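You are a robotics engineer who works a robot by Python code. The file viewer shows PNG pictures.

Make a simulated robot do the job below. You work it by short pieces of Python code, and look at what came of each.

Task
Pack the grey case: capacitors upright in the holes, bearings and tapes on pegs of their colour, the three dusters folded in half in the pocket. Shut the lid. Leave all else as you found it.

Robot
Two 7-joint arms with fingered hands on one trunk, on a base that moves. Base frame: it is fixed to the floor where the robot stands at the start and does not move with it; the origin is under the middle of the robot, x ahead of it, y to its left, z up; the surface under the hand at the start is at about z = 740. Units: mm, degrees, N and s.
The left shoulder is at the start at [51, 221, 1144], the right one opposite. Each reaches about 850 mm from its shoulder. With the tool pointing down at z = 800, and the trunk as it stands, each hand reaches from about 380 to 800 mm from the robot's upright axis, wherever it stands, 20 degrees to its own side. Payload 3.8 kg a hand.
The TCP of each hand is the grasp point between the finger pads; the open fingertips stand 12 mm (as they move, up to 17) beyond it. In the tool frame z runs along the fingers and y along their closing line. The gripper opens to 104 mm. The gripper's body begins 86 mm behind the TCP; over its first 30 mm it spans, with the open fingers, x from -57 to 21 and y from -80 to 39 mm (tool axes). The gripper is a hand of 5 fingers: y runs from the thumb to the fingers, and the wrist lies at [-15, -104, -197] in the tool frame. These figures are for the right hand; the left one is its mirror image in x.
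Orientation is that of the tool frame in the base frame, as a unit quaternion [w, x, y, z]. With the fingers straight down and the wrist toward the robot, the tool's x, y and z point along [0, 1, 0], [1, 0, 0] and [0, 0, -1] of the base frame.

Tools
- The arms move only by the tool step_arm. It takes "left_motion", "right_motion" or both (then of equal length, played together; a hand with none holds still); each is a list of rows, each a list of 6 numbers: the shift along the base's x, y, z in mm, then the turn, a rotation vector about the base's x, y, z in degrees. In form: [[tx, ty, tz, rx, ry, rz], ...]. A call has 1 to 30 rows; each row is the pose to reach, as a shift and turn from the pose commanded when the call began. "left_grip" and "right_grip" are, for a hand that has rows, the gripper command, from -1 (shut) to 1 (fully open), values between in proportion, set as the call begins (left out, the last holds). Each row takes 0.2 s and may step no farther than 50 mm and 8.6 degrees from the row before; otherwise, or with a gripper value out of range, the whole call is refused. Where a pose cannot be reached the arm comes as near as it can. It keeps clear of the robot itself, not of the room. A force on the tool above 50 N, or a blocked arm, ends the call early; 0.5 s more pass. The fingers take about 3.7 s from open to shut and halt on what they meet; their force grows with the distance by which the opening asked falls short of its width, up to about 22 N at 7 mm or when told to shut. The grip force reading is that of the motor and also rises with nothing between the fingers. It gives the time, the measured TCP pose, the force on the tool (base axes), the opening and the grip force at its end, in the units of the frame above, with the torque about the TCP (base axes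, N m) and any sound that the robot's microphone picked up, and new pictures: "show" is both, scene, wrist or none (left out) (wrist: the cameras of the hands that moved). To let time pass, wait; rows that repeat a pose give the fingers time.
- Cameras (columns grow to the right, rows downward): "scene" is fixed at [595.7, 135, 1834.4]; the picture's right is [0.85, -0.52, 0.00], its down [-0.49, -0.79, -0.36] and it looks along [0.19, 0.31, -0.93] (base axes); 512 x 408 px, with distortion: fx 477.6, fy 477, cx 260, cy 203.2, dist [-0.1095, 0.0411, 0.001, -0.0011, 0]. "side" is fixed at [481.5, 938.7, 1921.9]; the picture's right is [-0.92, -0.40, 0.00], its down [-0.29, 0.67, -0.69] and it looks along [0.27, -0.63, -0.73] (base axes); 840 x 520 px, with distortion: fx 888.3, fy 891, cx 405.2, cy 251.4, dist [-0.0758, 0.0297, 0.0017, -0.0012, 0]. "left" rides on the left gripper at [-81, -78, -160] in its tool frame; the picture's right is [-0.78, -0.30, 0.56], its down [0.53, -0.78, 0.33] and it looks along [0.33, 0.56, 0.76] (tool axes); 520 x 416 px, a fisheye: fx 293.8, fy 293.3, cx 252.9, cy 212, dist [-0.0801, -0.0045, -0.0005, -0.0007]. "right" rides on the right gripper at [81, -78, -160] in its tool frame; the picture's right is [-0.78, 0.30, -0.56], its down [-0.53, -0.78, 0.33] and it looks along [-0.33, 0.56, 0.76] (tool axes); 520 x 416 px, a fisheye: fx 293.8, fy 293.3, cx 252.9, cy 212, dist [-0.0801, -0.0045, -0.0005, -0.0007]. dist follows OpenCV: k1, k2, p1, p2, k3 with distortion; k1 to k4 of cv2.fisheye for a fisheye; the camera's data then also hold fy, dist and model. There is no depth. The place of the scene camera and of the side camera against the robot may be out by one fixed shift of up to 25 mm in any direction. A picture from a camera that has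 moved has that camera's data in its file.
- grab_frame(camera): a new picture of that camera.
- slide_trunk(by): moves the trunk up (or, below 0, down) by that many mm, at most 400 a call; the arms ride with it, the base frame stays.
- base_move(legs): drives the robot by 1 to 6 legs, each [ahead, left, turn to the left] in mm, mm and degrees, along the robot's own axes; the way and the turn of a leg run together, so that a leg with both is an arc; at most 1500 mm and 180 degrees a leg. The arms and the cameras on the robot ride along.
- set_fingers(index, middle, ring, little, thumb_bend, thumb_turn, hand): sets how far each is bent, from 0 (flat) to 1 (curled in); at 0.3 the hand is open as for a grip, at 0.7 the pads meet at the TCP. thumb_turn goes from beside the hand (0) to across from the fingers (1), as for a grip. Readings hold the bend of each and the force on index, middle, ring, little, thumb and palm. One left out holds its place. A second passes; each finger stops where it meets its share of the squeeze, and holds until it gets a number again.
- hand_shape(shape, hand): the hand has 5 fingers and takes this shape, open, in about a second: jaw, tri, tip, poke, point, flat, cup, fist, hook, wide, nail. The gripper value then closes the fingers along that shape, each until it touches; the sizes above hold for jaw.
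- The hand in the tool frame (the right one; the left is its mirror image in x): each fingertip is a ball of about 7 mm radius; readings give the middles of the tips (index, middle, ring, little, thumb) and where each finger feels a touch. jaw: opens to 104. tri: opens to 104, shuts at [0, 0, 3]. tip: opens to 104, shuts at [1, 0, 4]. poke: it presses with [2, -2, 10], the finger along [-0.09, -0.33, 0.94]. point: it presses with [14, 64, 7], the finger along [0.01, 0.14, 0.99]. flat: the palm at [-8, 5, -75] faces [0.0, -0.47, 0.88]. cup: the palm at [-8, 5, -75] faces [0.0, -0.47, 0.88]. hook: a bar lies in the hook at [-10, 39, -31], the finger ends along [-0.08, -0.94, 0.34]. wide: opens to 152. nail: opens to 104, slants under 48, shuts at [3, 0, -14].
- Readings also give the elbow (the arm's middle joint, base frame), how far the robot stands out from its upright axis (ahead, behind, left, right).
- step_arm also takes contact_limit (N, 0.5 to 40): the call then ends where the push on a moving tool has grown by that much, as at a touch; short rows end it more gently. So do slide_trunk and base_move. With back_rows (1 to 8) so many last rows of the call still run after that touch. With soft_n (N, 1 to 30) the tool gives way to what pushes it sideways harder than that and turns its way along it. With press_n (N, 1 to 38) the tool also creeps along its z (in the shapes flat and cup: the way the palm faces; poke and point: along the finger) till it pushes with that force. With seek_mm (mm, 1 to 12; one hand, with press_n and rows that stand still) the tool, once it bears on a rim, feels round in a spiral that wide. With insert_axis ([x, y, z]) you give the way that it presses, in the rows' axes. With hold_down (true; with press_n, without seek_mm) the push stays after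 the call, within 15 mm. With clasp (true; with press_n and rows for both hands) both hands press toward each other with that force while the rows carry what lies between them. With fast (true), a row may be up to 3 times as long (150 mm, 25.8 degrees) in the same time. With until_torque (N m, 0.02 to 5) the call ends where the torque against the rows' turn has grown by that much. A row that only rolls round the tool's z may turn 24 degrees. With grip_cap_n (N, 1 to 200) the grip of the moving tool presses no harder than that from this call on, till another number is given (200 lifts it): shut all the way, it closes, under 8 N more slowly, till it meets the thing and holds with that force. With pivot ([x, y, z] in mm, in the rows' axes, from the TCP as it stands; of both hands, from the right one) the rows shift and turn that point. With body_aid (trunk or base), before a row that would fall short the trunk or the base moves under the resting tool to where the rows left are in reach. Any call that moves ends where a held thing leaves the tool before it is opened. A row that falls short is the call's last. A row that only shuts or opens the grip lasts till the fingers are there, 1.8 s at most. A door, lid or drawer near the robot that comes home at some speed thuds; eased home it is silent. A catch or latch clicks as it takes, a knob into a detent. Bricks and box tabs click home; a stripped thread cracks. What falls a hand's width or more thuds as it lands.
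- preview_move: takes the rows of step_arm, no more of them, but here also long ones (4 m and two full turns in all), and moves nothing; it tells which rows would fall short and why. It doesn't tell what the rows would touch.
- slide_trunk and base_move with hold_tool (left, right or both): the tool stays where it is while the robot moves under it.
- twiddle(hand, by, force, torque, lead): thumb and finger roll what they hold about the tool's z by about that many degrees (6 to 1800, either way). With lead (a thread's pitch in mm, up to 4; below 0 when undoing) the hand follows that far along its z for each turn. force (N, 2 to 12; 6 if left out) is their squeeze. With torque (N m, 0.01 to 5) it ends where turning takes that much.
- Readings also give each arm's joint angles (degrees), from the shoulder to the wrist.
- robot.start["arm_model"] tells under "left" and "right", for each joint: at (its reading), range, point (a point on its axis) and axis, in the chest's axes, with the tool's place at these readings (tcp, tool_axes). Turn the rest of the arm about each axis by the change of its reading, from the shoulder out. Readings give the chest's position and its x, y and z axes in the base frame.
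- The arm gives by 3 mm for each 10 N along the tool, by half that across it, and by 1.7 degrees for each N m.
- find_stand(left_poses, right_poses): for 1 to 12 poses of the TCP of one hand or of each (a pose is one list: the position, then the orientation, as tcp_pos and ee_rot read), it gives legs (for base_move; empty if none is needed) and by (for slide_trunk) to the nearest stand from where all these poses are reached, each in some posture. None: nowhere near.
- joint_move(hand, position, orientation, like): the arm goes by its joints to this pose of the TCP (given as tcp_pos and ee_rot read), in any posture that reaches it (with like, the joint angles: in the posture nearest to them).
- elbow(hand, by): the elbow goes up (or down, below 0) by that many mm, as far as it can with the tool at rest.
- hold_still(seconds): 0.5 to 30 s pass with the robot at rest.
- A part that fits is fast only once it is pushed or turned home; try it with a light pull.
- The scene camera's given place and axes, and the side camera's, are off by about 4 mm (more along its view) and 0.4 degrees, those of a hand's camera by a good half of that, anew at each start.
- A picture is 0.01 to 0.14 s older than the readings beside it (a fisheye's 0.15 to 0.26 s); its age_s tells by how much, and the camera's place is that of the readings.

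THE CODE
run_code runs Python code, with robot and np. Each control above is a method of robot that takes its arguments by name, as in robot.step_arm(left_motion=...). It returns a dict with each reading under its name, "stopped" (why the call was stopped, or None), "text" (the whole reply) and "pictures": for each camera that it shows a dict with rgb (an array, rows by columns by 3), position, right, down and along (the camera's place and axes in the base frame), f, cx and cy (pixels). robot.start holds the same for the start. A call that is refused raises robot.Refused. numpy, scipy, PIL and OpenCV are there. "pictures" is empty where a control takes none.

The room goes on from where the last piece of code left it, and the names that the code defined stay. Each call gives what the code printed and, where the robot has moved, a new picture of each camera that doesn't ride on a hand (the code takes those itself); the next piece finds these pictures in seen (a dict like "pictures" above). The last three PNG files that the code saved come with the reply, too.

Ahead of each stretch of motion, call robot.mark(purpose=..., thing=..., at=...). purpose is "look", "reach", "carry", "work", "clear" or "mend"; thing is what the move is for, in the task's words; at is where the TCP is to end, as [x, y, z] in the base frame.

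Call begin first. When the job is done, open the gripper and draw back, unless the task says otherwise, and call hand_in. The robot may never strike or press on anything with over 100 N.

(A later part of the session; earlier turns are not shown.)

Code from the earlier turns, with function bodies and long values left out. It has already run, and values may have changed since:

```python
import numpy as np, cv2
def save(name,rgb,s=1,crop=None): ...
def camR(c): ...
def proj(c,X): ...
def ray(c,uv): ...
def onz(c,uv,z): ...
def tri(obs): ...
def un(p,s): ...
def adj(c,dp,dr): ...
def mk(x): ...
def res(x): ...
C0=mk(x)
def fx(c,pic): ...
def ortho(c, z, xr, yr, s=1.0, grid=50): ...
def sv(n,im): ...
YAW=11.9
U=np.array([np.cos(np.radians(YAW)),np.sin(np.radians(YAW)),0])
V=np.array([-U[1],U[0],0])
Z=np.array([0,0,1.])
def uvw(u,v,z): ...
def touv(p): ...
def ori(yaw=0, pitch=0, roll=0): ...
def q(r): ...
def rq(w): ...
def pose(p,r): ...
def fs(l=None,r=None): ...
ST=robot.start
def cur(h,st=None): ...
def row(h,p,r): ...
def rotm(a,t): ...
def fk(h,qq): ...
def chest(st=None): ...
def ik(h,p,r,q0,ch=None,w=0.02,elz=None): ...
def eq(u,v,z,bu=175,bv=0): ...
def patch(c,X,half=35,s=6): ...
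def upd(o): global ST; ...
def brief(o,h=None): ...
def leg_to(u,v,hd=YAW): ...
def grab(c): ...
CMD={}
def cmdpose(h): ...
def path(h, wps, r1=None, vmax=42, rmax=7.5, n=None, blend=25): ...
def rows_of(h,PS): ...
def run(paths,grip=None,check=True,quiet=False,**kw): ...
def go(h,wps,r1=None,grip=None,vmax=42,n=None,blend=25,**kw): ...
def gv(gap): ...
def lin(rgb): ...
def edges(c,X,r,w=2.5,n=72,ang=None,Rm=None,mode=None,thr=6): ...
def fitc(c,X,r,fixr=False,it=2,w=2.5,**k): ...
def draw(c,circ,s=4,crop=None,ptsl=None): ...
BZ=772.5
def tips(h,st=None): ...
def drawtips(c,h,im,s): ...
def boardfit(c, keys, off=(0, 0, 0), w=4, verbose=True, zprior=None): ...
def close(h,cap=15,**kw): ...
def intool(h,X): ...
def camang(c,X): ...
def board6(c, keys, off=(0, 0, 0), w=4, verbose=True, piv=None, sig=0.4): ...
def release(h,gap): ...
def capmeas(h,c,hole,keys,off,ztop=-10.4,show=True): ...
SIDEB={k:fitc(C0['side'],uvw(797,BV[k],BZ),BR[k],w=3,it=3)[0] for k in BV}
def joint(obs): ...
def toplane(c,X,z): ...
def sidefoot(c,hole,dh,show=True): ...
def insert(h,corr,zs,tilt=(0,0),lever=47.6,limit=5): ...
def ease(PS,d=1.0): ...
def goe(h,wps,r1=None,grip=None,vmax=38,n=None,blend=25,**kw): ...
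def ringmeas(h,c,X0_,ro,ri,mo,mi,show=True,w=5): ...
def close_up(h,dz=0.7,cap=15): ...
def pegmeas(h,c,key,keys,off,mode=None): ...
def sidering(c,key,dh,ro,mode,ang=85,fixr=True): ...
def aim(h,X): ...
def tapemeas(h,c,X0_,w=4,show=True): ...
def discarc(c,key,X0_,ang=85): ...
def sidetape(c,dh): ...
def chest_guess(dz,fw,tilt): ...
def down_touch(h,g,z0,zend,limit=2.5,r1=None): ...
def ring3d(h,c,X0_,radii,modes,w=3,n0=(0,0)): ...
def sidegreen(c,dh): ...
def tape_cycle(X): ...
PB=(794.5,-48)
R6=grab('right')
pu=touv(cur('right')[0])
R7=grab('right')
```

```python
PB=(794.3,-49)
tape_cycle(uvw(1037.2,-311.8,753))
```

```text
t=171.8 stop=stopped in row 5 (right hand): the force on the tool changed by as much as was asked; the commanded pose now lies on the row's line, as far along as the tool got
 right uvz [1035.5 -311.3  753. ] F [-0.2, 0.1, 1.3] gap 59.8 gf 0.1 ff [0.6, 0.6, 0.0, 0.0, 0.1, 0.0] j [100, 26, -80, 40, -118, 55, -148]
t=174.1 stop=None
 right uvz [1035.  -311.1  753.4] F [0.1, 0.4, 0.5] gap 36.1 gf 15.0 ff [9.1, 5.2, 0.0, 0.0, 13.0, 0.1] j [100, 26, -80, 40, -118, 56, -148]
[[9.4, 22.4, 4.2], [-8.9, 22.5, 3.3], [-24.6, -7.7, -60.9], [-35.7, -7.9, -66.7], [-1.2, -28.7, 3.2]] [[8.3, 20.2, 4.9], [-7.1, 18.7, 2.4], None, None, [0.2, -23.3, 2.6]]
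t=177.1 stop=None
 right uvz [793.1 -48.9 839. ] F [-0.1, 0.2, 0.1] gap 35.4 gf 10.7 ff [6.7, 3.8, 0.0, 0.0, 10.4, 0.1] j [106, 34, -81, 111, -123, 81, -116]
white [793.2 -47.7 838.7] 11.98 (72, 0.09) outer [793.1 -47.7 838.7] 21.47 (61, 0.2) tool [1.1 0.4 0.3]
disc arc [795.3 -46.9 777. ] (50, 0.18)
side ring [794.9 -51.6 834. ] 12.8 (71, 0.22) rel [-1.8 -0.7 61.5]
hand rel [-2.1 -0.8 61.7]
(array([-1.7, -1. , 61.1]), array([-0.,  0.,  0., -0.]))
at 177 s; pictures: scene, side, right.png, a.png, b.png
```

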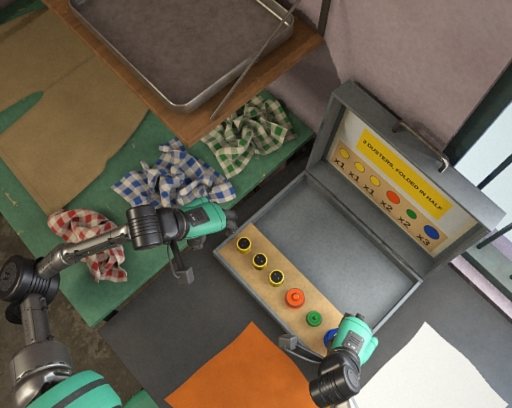

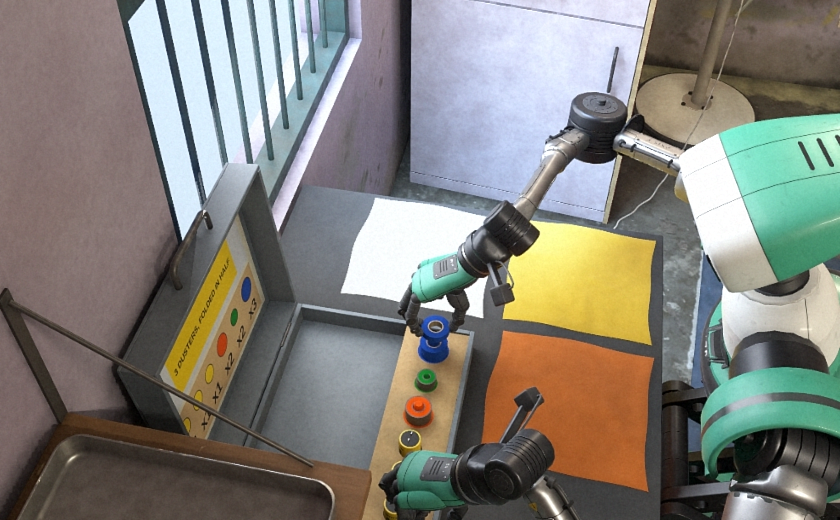

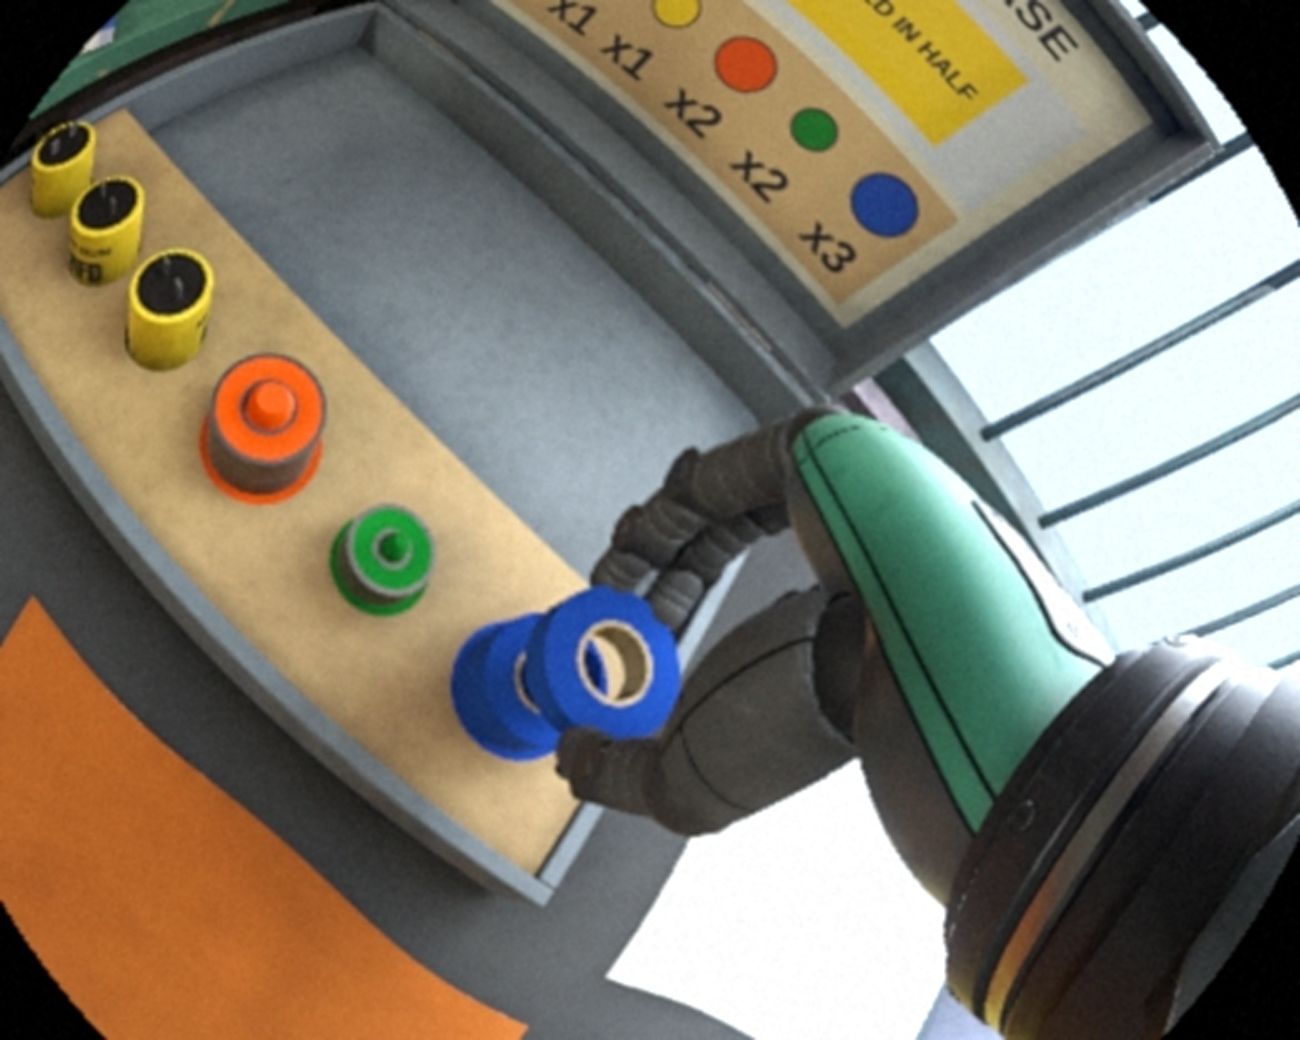

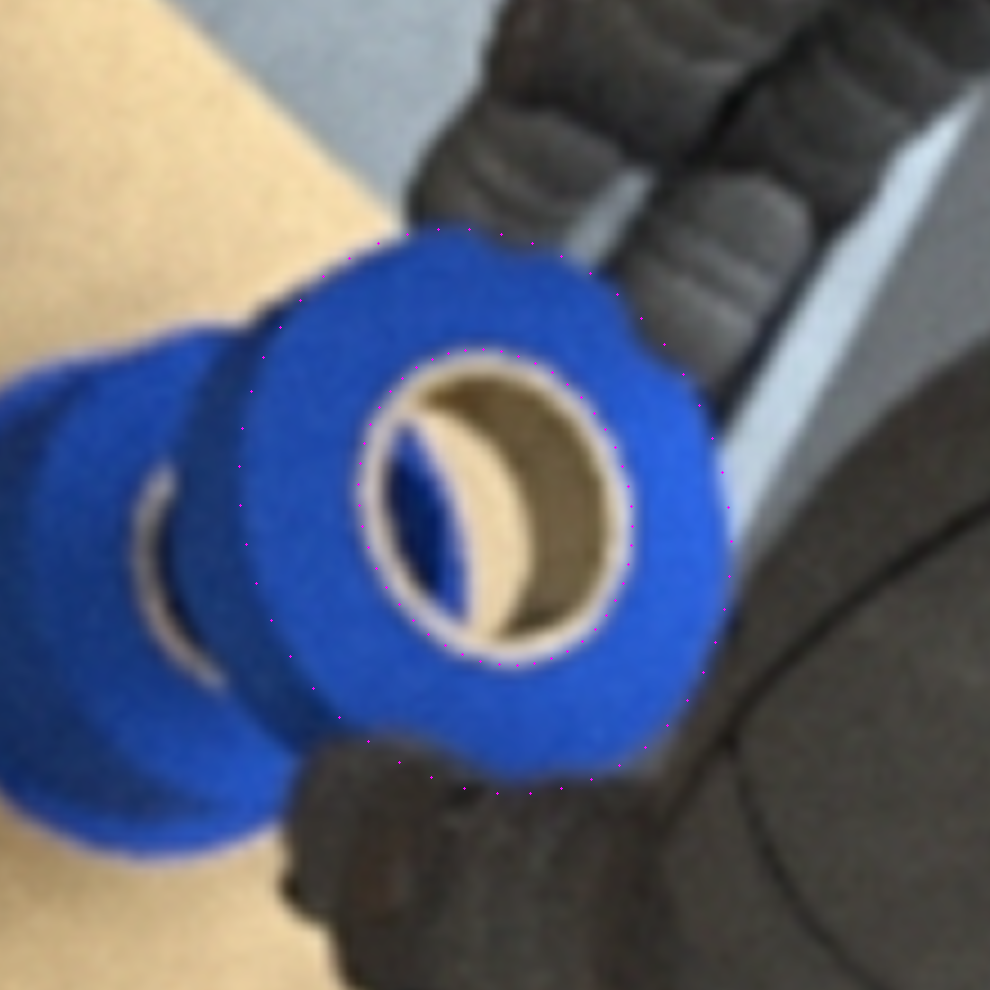

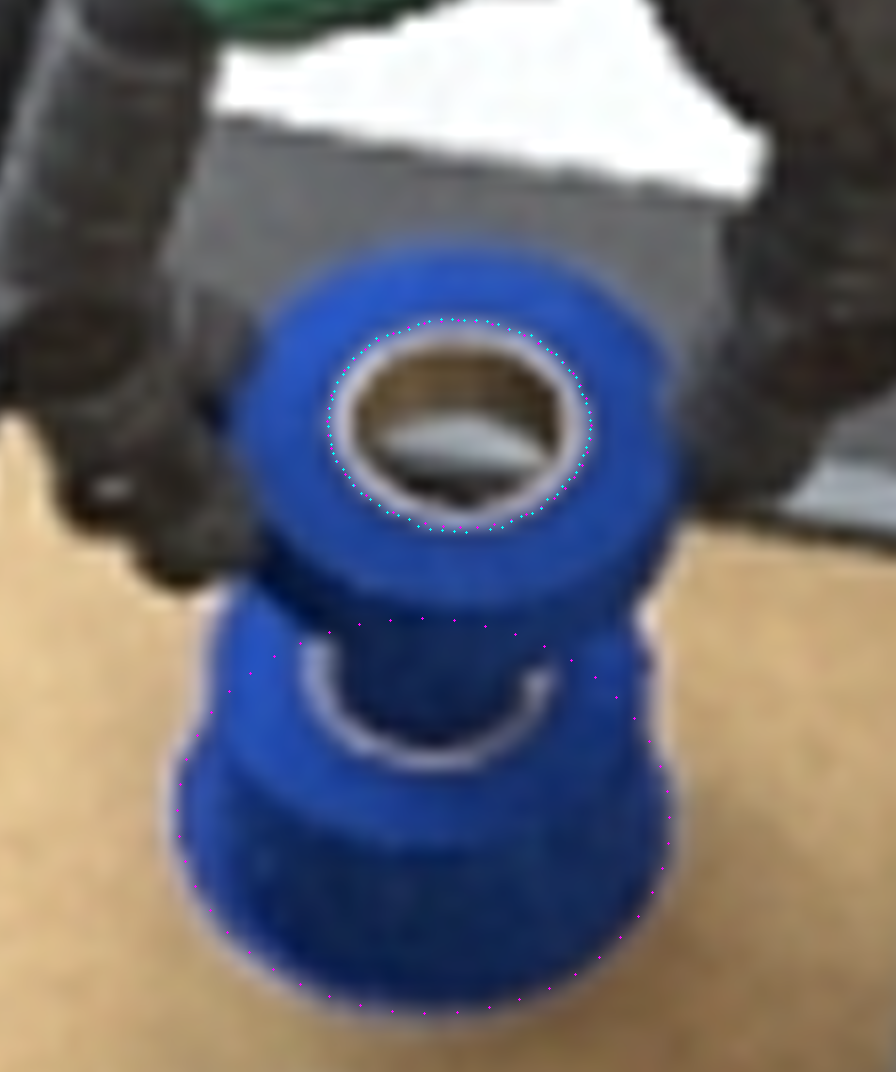

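```python
o=insert('right',(1.2,0.9),(835,831,826,819,815,812,808),limit=4)
R6=grab('right');save('right.png',R6['rgb'],5,(160,160,360,360))
```

```text
t=179.3 stop=stopped in row 7 (right hand): the force on the tool changed by as much as was asked; the commanded pose now lies on the row's line, as far along as the tool got
 right uvz [795.1 -48.  813.2] F [-0.1, 0.1, 0.7] gap 35.9 gf 14.4 ff [8.6, 5.5, 0.0, 0.1, 13.4, 0.0] j [104, 34, -83, 111, -126, 79, -114]
[-0.01, -0.06, -0.01]
at 179 s; pictures: scene, side, right.png
```

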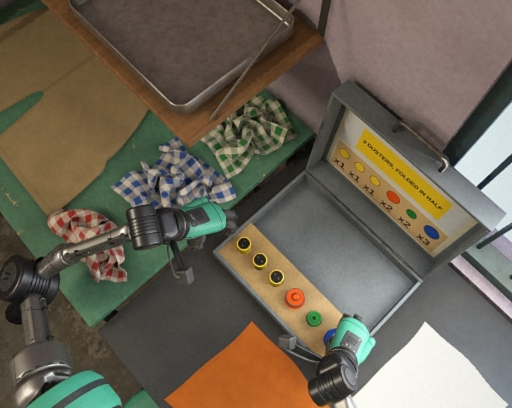

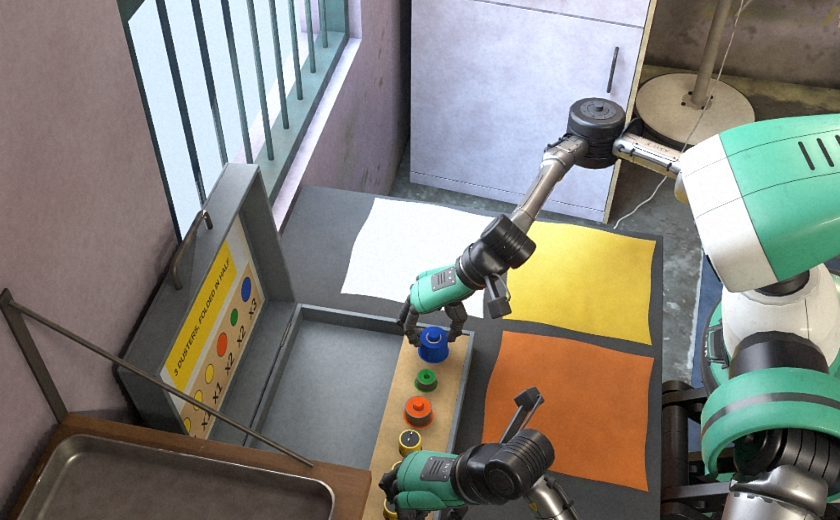

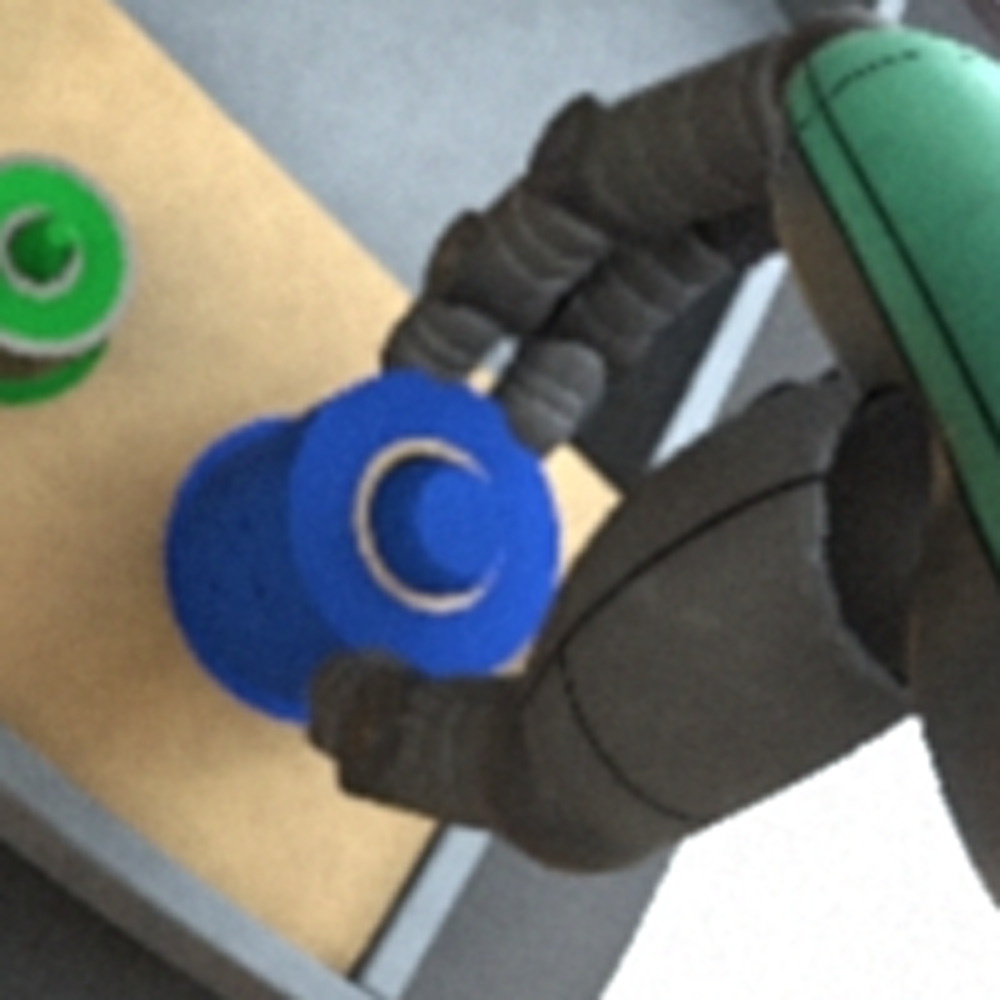

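```python
def ouv(c,z,ur,vr,s=1.5,grid=50):
    us=np.arange(ur[1],ur[0],-1/s);vs=np.arange(vr[1],vr[0],-1/s)
    Ug,Vg=np.meshgrid(us,vs,indexing='ij')
    X=Ug[...,None]*U+Vg[...,None]*V+Z*z
    uv=proj(c,X.reshape(-1,3)).astype(np.float32)
    im=np.ascontiguousarray(cv2.remap(c['rgb'],uv[:,0].reshape(Ug.shape),uv[:,1].reshape(Ug.shape),cv2.INTER_CUBIC))
    if grid:
        ov=im.copy()
        for x in range(int(np.ceil(ur[0]/grid))*grid,int(ur[1])+1,grid):
            r=int(round((ur[1]-x)*s));cv2.line(ov,(0,r),(im.shape[1],r),(0,255,255),1)
            for I in(im,ov): cv2.putText(I,str(x),(2,r-2),0,0.45,(255,0,255),1)
        for y in range(int(np.ceil(vr[0]/grid))*grid,int(vr[1])+1,grid):
            r=int(round((vr[1]-y)*s));cv2.line(ov,(r,0),(r,im.shape[0]),(0,255,255),1)
            for I in(im,ov): cv2.putText(I,str(y),(r+2,12),0,0.45,(255,0,255),1)
        im=cv2.addWeighted(im,0.7,ov,0.3,0)
    return im,us,vs
im,us,vs=ouv(C0['side'],739,(400,1060),(-450,300),1.6);sv('a.png',im)
def outline(c,name,ur,vr):
    im,us,vs=ouv(c,739,ur,vr,2,grid=0);f=im.astype(int)
    m={'white':f.min(2)>170,'yellow':(f[...,0]>160)&(f[...,1]>150)&(f[...,2]<f[...,1]-45),'orange':(f[...,0]>140)&(f[...,0]>f[...,1]+50)&(f[...,2]<120)}[name]
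    n,lab,st,_=cv2.connectedComponentsWithStats(m.astype(np.uint8));m=lab==1+np.argmax(st[1:,4])
    for v in np.linspace(vs[m.any(0)].min()+12,vs[m.any(0)].max()-12,9):
        col=m[:,np.argmin(abs(vs-v))];print('  v %.0f  u %.0f..%.0f mid %.1f len %.0f'%(v,us[col].min(),us[col].max(),(us[col].min()+us[col].max())/2,np.ptp(us[col])))
    um=(us[m.any(1)].min()+us[m.any(1)].max())/2
    for u in(um-100,um-30,um,um+30,um+100):
        r=m[np.argmin(abs(us-u))];print('  u %.0f  v %.0f..%.0f'%(u,vs[r].min(),vs[r].max()))
for n_,ur,vr in(('white',(710,1000),(-440,-140)),('yellow',(425,710),(-440,-148)),('orange',(425,715),(-150,130))):
    print(n_);outline(C0['side'],n_,ur,vr)
```

```text
white
  v -410  u 728..977 mid 852.5 len 249
  v -380  u 728..977 mid 852.5 len 249
  v -351  u 732..980 mid 856.0 len 247
  v -322  u 733..984 mid 858.5 len 251
  v -292  u 734..987 mid 860.5 len 253
  v -263  u 734..986 mid 860.0 len 251
  v -234  u 736..983 mid 859.8 len 246
  v -204  u 736..982 mid 858.8 len 246
  v -175  u 756..982 mid 869.0 len 226
  u 756  v -410..-173
  u 826  v -416..-164
  u 856  v -420..-166
  u 886  v -420..-168
  u 956  v -416..-170
yellow
  v -408  u 442..690 mid 566.2 len 248
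  v -378  u 445..692 mid 568.5 len 247
  v -349  u 448..695 mid 571.8 len 246
  v -319  u 450..700 mid 574.8 len 250
  v -290  u 449..702 mid 575.8 len 254
  v -261  u 450..702 mid 575.8 len 252
  v -231  u 452..698 mid 575.5 len 246
  v -202  u 452..698 mid 574.8 len 246
  v -172  u 448..698 mid 572.8 len 250
  u 472  v -408..-163
  u 542  v -416..-165
  u 572  v -418..-166
  u 602  v -419..-168
  u 672  v -414..-170
orange
  v -134  u 444..693 mid 568.2 len 250
  v -105  u 446..692 mid 569.2 len 246
  v -76  u 450..696 mid 572.5 len 246
  v -47  u 450..700 mid 575.0 len 250
  v -18  u 458..703 mid 580.5 len 245
  v 11  u 488..702 mid 595.0 len 213
  v 40  u 534..699 mid 616.5 len 165
  v 69  u 544..698 mid 621.0 len 153
  v 98  u 550..675 mid 612.2 len 126
  u 472  v -134..-10
  u 542  v -142..62
  u 572  v -145..108
  u 602  v -144..105
  u 672  v -142..104
at 179 s; pictures: a.png
```

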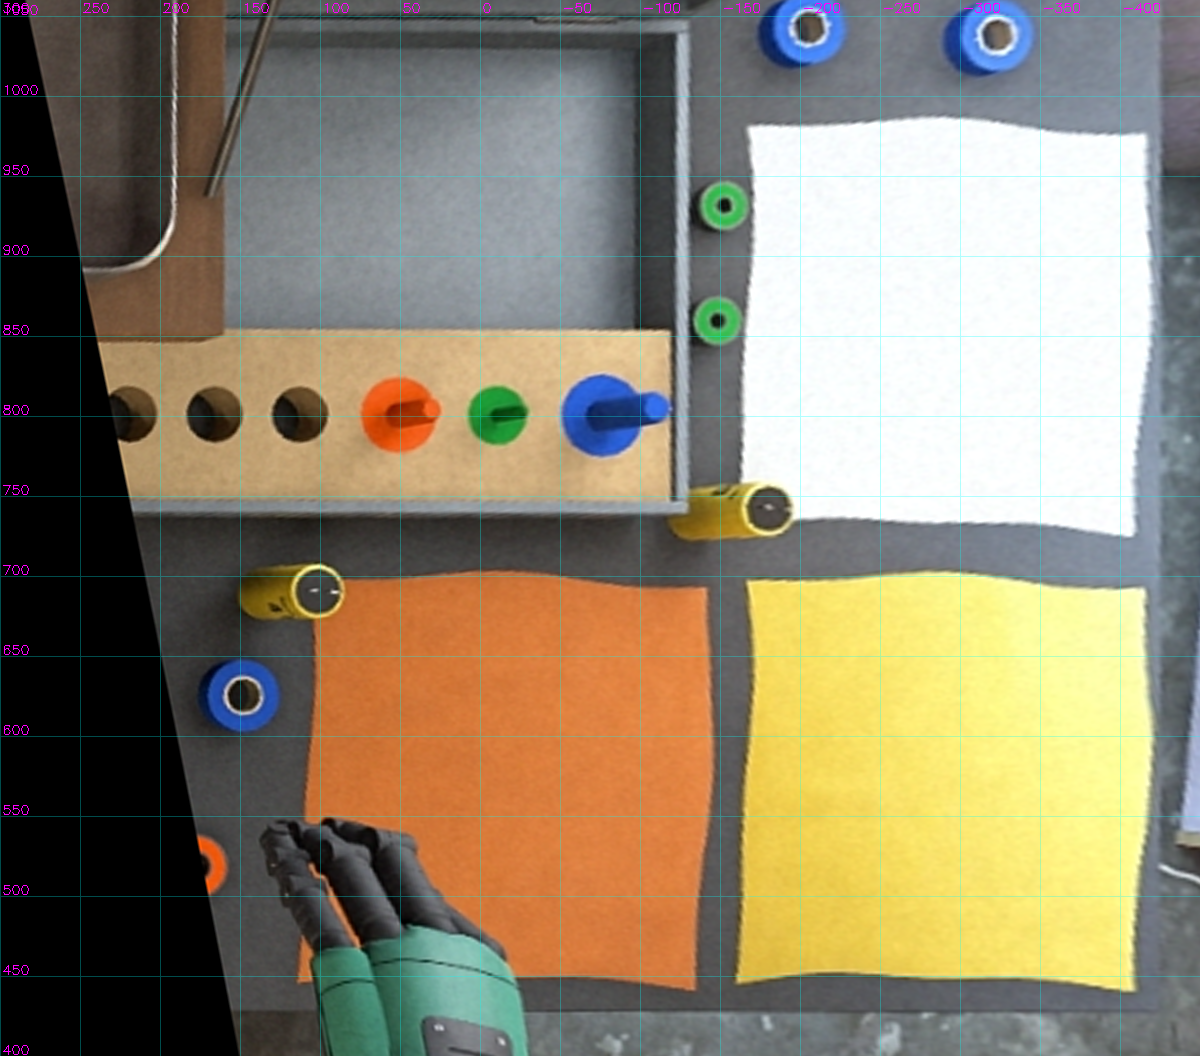

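```python
HS=98
def two(u,v,z,pitch=0,roll=8,hs=None,yaw=0):
    hs=hs or HS
    return {'left':(uvw(u,v+hs,z),ori(YAW-yaw,pitch,-roll)),'right':(uvw(u,v-hs,z),ori(YAW+yaw,pitch,roll))}
def prev2(seq):
    a={h+'_motion':[row(h,*s[h]) for s in seq] for h in('left','right')}
    print(robot.preview_move(**a)['text'].split('\n')[0:-2])
prev2([two(800,-60,900),two(856,-290,850),two(856,-290,748),two(856,-290,960),two(870,60,960),two(870,60,850),two(975,60,765,-10)])
prev2([two(800,0,900),two(870,60,960),two(870,60,850),two(975,60,765,-10)])
def sim(seq,ch=None,q0=None):
    for h in('left','right'):
        qq=np.array(ST[h+'_joint angles']) if q0 is None else q0[h]
        for s in seq:
            qq,e,L=ik(h,*s[h],qq,ch);print(h,touv(s[h][0]),np.round(qq).astype(int),round(e,1),'elbow',touv(L[3]))
sim([two(800,-60,900),two(856,-290,850),two(856,-290,748),two(856,-290,960),two(870,60,960),two(870,60,850),two(975,60,765,-10)])
```

```text
['every row is in reach']
['every row is in reach']
left [800.  38. 900.] [  75   23  -36  113   37 -108   51] 0.0 elbow [572.8 288.7 869.7]
left [ 856. -192.  850.] [ 87 -11 -53  70  22 -92  59] 0.0 elbow [599.4 111.2 911.9]
left [ 856. -192.  748.] [ 77  -8 -59  70  18 -82  62] 0.0 elbow [582.5 122.6 865.9]
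left [ 856. -192.  960.] [100 -15 -47  63  27 -98  55] 0.0 elbow [607.4  91.5 981.6]
left [870. 158. 960.] [  82   27  -22   96   41 -106   30] 0.0 elbow [579.1 311.8 905.8]
left [870. 158. 850.] [ 65  31 -22 102  38 -95  31] 0.0 elbow [535.7 327.4 844.7]
left [975. 158. 765.] [ 80  17 -29  56  35 -81  17] 0.0 elbow [592.7 258.4 889.4]
right [ 800. -158.  900.] [ 108   53  -73  116 -113   81 -115] 0.0 elbow [ 528.8 -471.  1007.4]
right [ 856. -388.  850.] [ 100   74  -73   97 -100   62 -153] 0.0 elbow [ 440.4 -526.4  994.2]
right [ 856. -388.  748.] [  91   74  -79   96 -105   48 -151] 0.0 elbow [ 438.2 -525.9  974. ]
right [ 856. -388.  960.] [ 112   69  -68   90  -96   77 -156] 0.0 elbow [ 463.1 -515.7 1019.3]
right [870. -38. 960.] [ 118   25  -77   87 -112   84 -116] 0.0 elbow [ 604.4 -349.2 1052.2]
right [870. -38. 850.] [ 108   28  -83   93 -121   75 -110] 0.0 elbow [ 603.4 -364.1 1003.5]
right [975. -38. 765.] [ 102    5  -80   42 -113   65 -138] 0.0 elbow [ 623.3 -249.8  972.8]
at 179 s; pictures: scene, side
```

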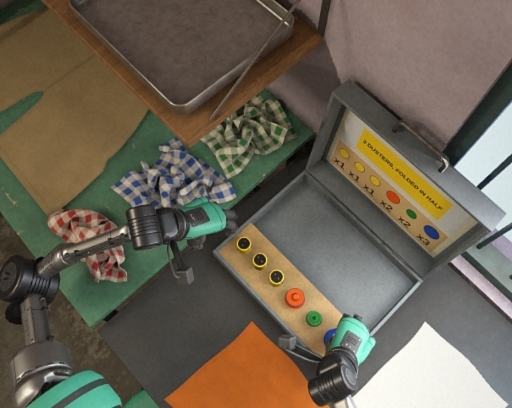

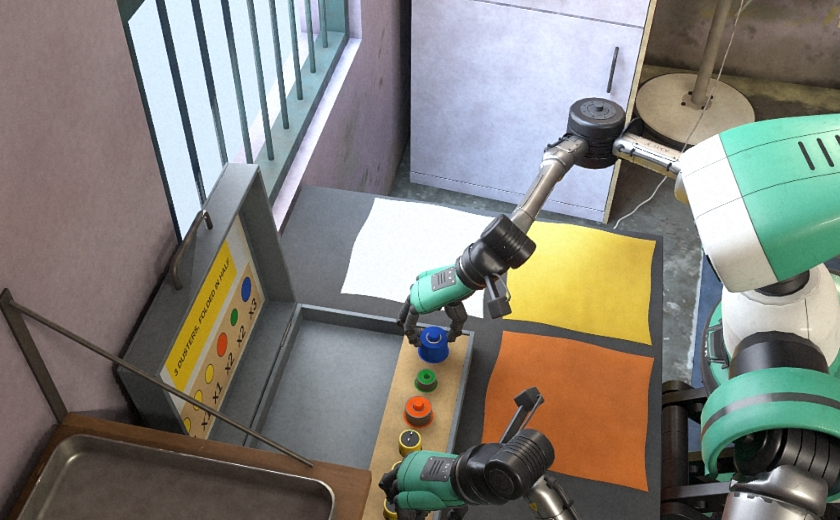

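```python
robot.mark(purpose='clear',thing='blue tape',at=[float(a) for a in uvw(795,-48,860)])
release('right',52)
print(touv(np.array(ST['left_elbow'])))
qq,e,L=ik('left',*cur('left'),np.array(ST['left_joint angles']),elz=1010);print(qq,e,touv(L[3]))
sim([two(800,-60,900),two(856,-290,850),two(856,-290,748),two(856,-290,960),two(870,60,960),two(870,60,850),two(975,60,765,-10)],q0={'left':qq,'right':np.array(ST['right_joint angles'])})
```

```text
[408.1 452.7 898.9]
[ 64.5  85.9 -30.9 124.3  80.2 -70.3  26.4] 0.057228749758698676 [374.5 478.3 995.2]
left [800.  38. 900.] [ 89  36 -53 113  52 -97  63] 0.0 elbow [572.1 342.3 936.5]
left [ 856. -192.  850.] [ 97  -5 -67  70  38 -87  68] 0.0 elbow [616.1 137.  954.3]
left [ 856. -192.  748.] [ 88  -3 -74  70  33 -78  72] 0.0 elbow [605.4 143.5 907.9]
left [ 856. -192.  960.] [109  -9 -61  63  44 -93  63] 0.0 elbow [ 615.5  117.1 1016.4]
left [870. 158. 960.] [ 93  42 -42  96  59 -94  40] 0.0 elbow [559.  368.  959.2]
left [870. 158. 850.] [ 79  47 -45 102  54 -82  43] 0.0 elbow [527.6 387.3 913.5]
left [975. 158. 765.] [ 88  25 -51  56  53 -74  24] 0.0 elbow [593.6 291.1 920.8]
right [ 800. -158.  900.] [ 108   53  -73  116 -113   81 -115] 0.0 elbow [ 528.9 -471.1 1007.5]
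right [ 856. -388.  850.] [ 100   74  -73   97 -100   62 -153] 0.0 elbow [ 440.5 -526.4  994.2]
right [ 856. -388.  748.] [  91   74  -79   96 -105   48 -151] 0.0 elbow [ 438.2 -526.   974. ]
right [ 856. -388.  960.] [ 112   69  -68   90  -96   77 -156] 0.0 elbow [ 463.1 -515.8 1019.3]
right [870. -38. 960.] [ 118   25  -77   87 -112   84 -116] 0.0 elbow [ 604.5 -349.2 1052.3]
right [870. -38. 850.] [ 108   28  -83   93 -121   75 -110] 0.0 elbow [ 603.5 -364.2 1003.5]
right [975. -38. 765.] [ 102    5  -80   42 -113   65 -138] 0.0 elbow [ 623.4 -249.9  972.8]
at 181 s; pictures: scene, side
```

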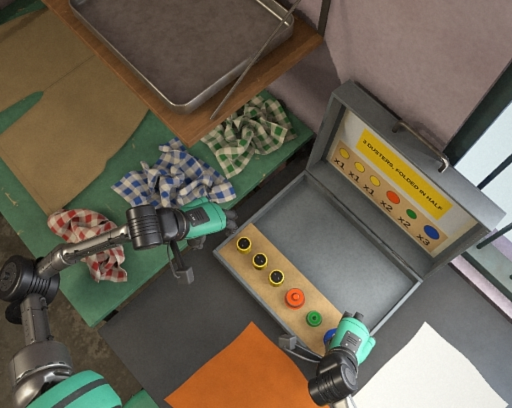

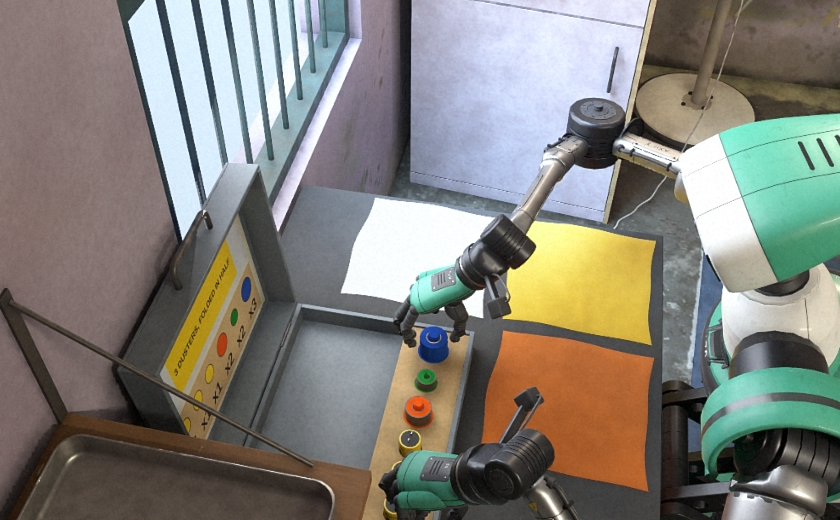

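```python
OFF={'left':uvw(-2,-4,0),'right':uvw(0,2,3)}
def twoo(u,v,z,pitch=0,roll=8,hs=None,du=0):
    t=two(u,v,z,pitch,roll,hs)
    return {h:(t[h][0]+OFF[h]+uvw(du if h=='left' else -du,0,0),t[h][1]) for h in t}
def go2(wps,grip=None,vmax=38,blend=30,eased=False,rs=None,n=None,**kw):
    # wps: dict hand -> list of points ; rs: dict hand -> final rotation
    n=n or max(len(path(h,wps[h],rs[h],vmax=vmax,blend=blend)) for h in wps)
    PS={h:path(h,wps[h],rs[h],n=n,blend=blend) for h in wps}
    if eased: PS={h:ease(v) for h,v in PS.items()}
    o=run(PS,grip,**kw);print(' elbows',touv(np.array(o['left_elbow'])),touv(np.array(o['right_elbow'])));return o
def seq2(seq,**kw):
    return go2({h:[s[h][0] for s in seq] for h in('left','right')},rs={h:seq[-1][h][1] for h in('left','right')},**kw)
robot.mark(purpose='reach',thing='white duster',at=[float(a) for a in uvw(855,-388,752)])
o=upd(robot.elbow(hand='left',by=100));print(touv(np.array(o['left_elbow'])));CMD.clear()
t=twoo(856,-290.5,790,du=1);pu=touv(cur('right')[0])
o=go2({'right':[uvw(pu[0],pu[1],865),uvw(850,-370,850),t['right'][0]],'left':[uvw(790,80,890),uvw(852,-180,868),t['left'][0]]},rs={h:t[h][1] for h in t},grip=gv(36),eased=True)
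L7=grab('left');R7=grab('right');save('left.png',L7['rgb'],2);save('right.png',R7['rgb'],2)
```

```text
[375.8 478.8 995.2]
t=186.2 stop=None
 left uvz [ 855.  -196.   789.2] F [0.6, -0.2, -0.7] gap 35.0 gf 0.0 ff [0.0, 0.1, 0.0, 0.0, 0.1, 0.0] j [100, -3, -82, 70, 45, -77, 76]
 right uvz [ 855.3 -386.9  792. ] F [0.1, -0.1, 0.5] gap 35.6 gf 0.1 ff [0.0, 0.0, 0.0, 0.1, 0.0, 0.1] j [93, 74, -74, 98, -103, 54, -152]
 elbows [618.3 146.6 959.9] [ 435.6 -527.3  981.2]
at 186 s; pictures: scene, side, left.png, right.png
```

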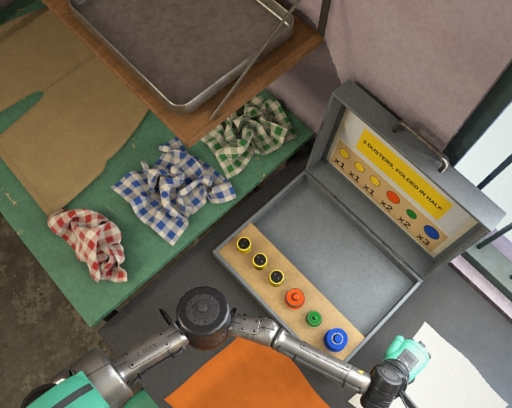

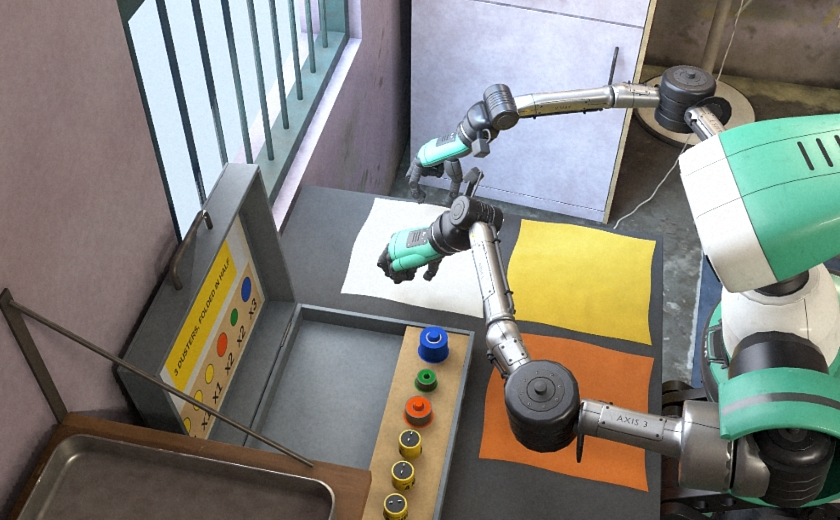

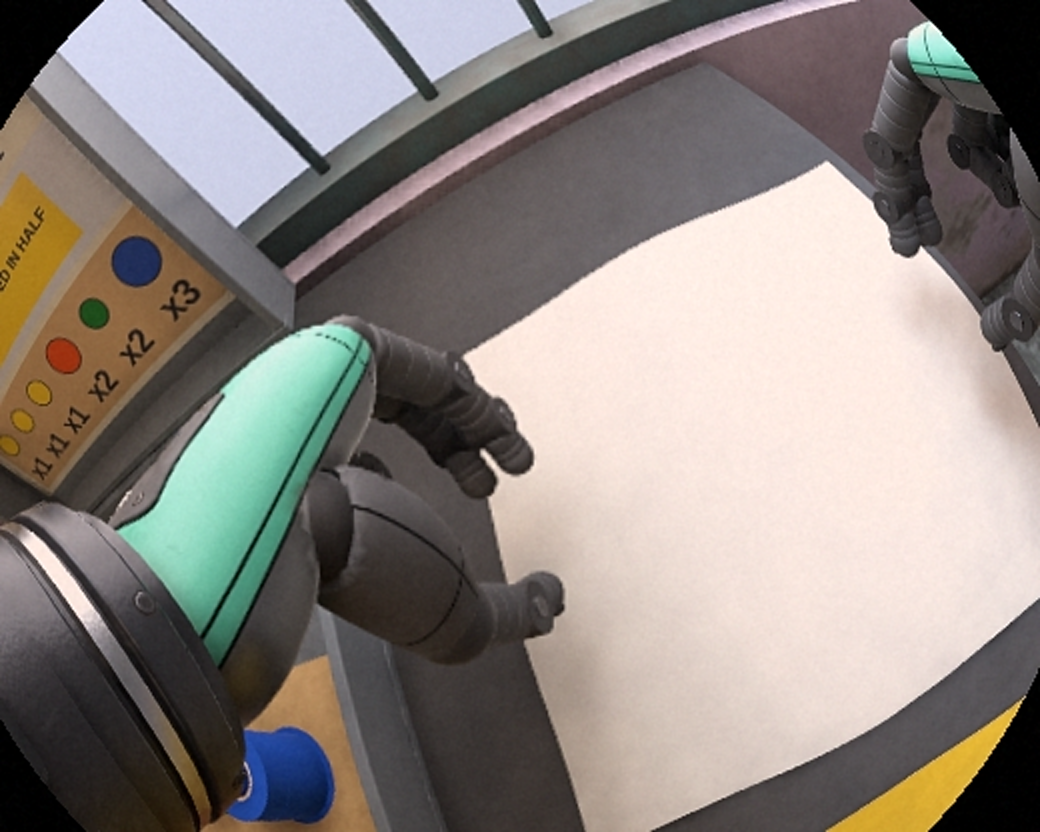

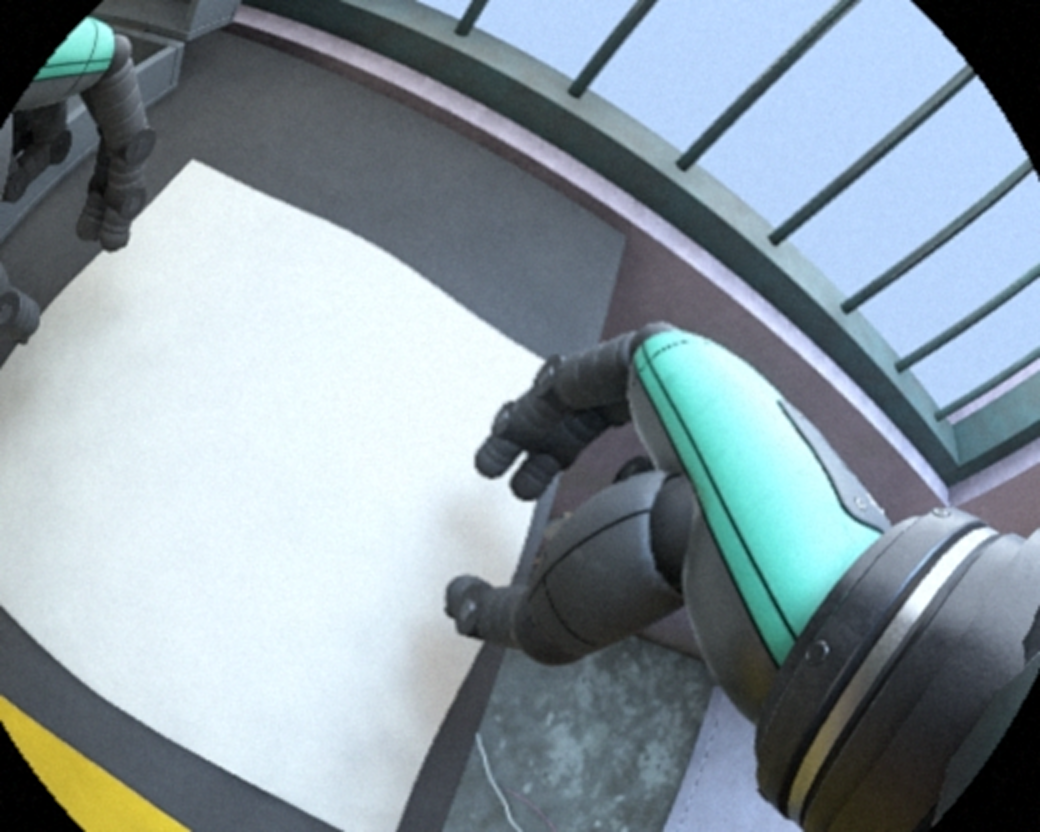

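```python
def cloth_mask(f,name):
    f=f.astype(int)
    return {'white':f.min(2)>135,'yellow':(f[...,0]>130)&(f[...,1]>110)&(f[...,2]<f[...,1]-40)&(f[...,0]<f[...,1]+62),'orange':(f[...,0]>110)&(f[...,0]>f[...,1]+62)&(f[...,2]<120)}[name]
def edgemeas(c,name,z,uc,vc,vlist):
    im,us,vs=ouv(c,z,(uc-140,uc+140),(vc-140,vc+140),2,grid=0);m=cloth_mask(im,name)
    n,lab,st,_=cv2.connectedComponentsWithStats(m.astype(np.uint8));m=lab==1+np.argmax(st[1:,4])
    for v in vlist:
        col=m[:,np.argmin(abs(vs-v))]
        if col.any(): print('  v %.0f  u %.0f..%.0f mid %.1f len %.0f'%(v,us[col].min(),us[col].max(),(us[col].min()+us[col].max())/2,np.ptp(us[col])))
    for u in(uc-30,uc-15,uc):
        r=m[np.argmin(abs(us-u))];print('  u %.0f  v %.0f..%.0f'%(u,vs[r].min(),vs[r].max()))
    return ouv(c,z,(uc-150,uc+150),(vc-150,vc+150),2)[0]
a=edgemeas(L7,'white',739.5,856,-292,[-200,-230,-260,-290]);b=edgemeas(R7,'white',742.5,856,-290,[-290,-320,-350,-380])
sv('a.png',np.hstack([a,b]))
prev2([twoo(856,-290.5,750,0.7,4)])
```

```text
v -200  u 737..982 mid 859.2 len 244
  v -230  u 738..982 mid 860.0 len 244
  v -260  u 736..984 mid 860.0 len 248
  v -290  u 735..986 mid 860.2 len 250
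  u 826  v -414..-168
  u 841  v -410..-189
  u 856  v -417..-186
  v -290  u 738..987 mid 862.2 len 250
  v -320  u 738..984 mid 861.2 len 246
  v -350  u 737..980 mid 858.5 len 243
  v -380  u 734..977 mid 855.2 len 244
  u 826  v -413..-168
  u 841  v -392..-173
  u 856  v -414..-169
['every row is in reach']
at 186 s; pictures: scene, side, a.png
```

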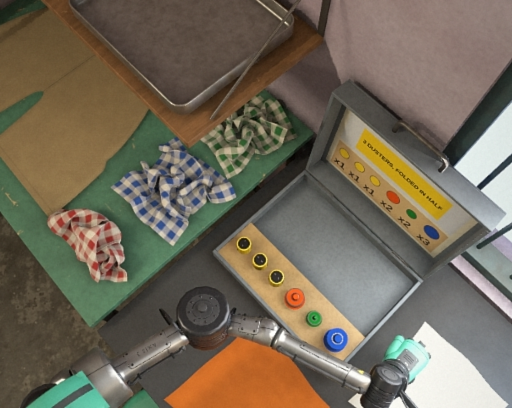

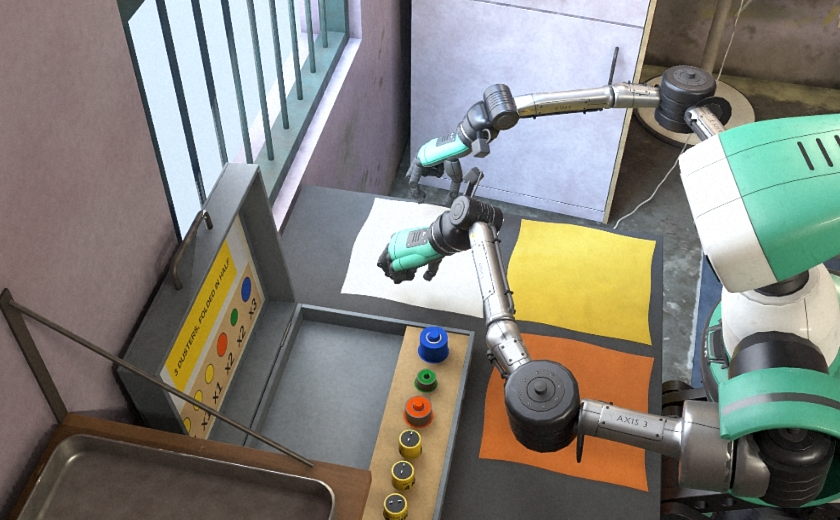

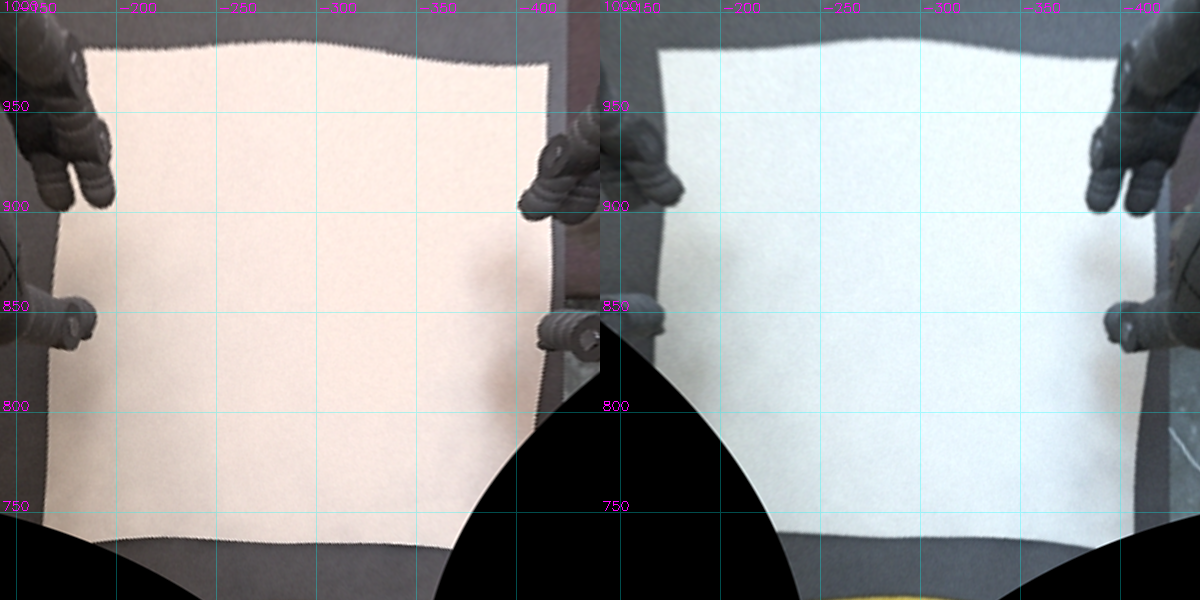

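```python
def pinch(tl,tr,press=4,cap=20):
    rl=ori(YAW,0.7,-4);r_=ori(YAW,0.7,4)
    o=go2({'left':[tl],'right':[tr]},rs={'left':rl,'right':r_},vmax=16)
    PS={h:[cmdpose(h)]*3 for h in('left','right')}
    o=run(PS,check=False,press_n=press)
    for h in PS: print(h,o[h+'_fingertips'],o.get(h+'_touch'))
    return o
o=pinch(uvw(857,-196,752.5),uvw(855.5,-387,757))
```

```text
t=187.4 stop=None
 left uvz [ 856.9 -196.1  751.9] F [0.6, 0.0, -0.2] gap 35.0 gf 0.1 ff [0.0, 0.0, 0.1, 0.0, 0.0, 0.0] j [100, -5, -88, 66, 45, -74, 78]
 right uvz [ 855.7 -387.1  756.1] F [0.0, -0.1, 0.3] gap 35.6 gf 0.2 ff [0.0, 0.0, 0.1, 0.1, 0.0, 0.1] j [90, 74, -77, 98, -111, 51, -148]
 elbows [615.5 132.9 960. ] [ 438.1 -525.6  975.1]
t=188.5 stop=None
 left uvz [ 857.1 -196.2  750.2] F [1.1, 0.0, 5.3] gap 35.6 gf 0.1 ff [0.0, 0.1, 0.1, 0.0, 0.0, 0.0] j [100, -5, -89, 66, 45, -74, 78]
 right uvz [ 855.5 -387.3  754.3] F [0.5, 0.0, 2.9] gap 36.1 gf 0.0 ff [0.0, 0.0, 0.0, 0.1, 0.0, 0.0] j [90, 73, -77, 98, -111, 50, -148]
left [[-9.1, 25.3, 4.1], [8.8, 24.9, 4.4], [25.3, -6.6, -54.9], [37.4, -8.0, -61.6], [0.4, -26.5, 3.7]] None
right [[9.8, 25.0, 4.1], [-8.0, 24.8, 3.6], [-24.9, -7.2, -55.5], [-35.6, -8.5, -62.0], [-0.7, -25.7, 2.6]] None
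at 188 s; pictures: scene, side
```

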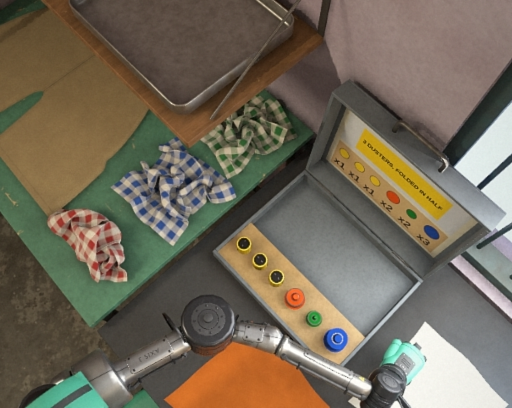

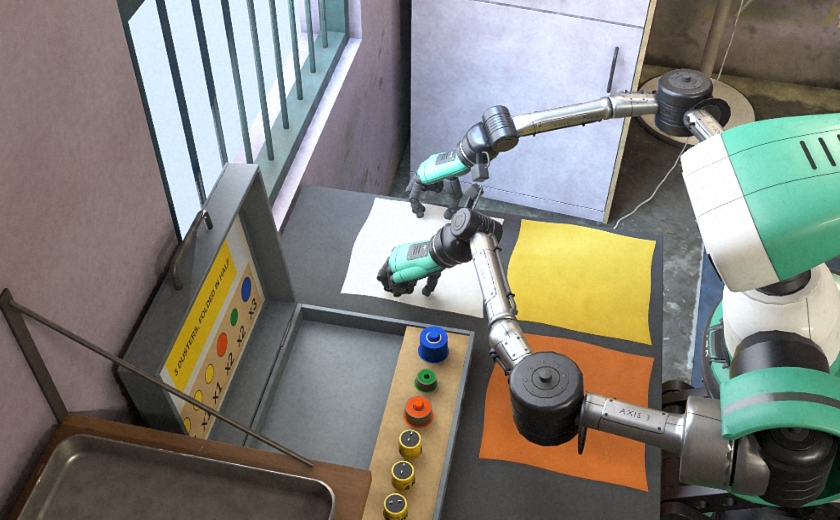

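```python
CMD.clear()
PS={h:[cur(h)] for h in('left','right')}
o=run(PS,grip=-1,check=False,press_n=4,grip_cap_n=20)
for h in PS: print(h,o[h+'_fingertips'],o.get(h+'_touch'))
L7=grab('left');R7=grab('right');save('left.png',L7['rgb'],2);save('right.png',R7['rgb'],2)
```

```text
t=192.0 stop=None
 left uvz [ 856.5 -195.5  749.1] F [0.1, 0.5, 4.0] gap 0.0 gf 20.1 ff [0.0, 0.0, 0.1, 0.0, 0.0, 0.0] j [100, -5, -88, 66, 45, -74, 78]
 right uvz [ 855.7 -387.1  751.5] F [0.1, 0.3, 4.2] gap 2.5 gf 20.2 ff [0.0, 0.1, 0.0, 0.0, 0.0, 0.1] j [90, 73, -77, 98, -111, 50, -148]
left [[-6.9, -4.0, 0.1], [9.2, 15.4, 1.3], [24.5, -5.7, -65.7], [36.8, -5.9, -69.8], [3.5, 4.9, 0.9]] None
right [[6.7, -1.7, 2.5], [-10.8, 13.2, 1.1], [-25.0, -4.6, -66.6], [-37.8, -4.5, -70.2], [-1.7, 5.6, -2.3]] None
at 192 s; pictures: scene, side, left.png, right.png
```

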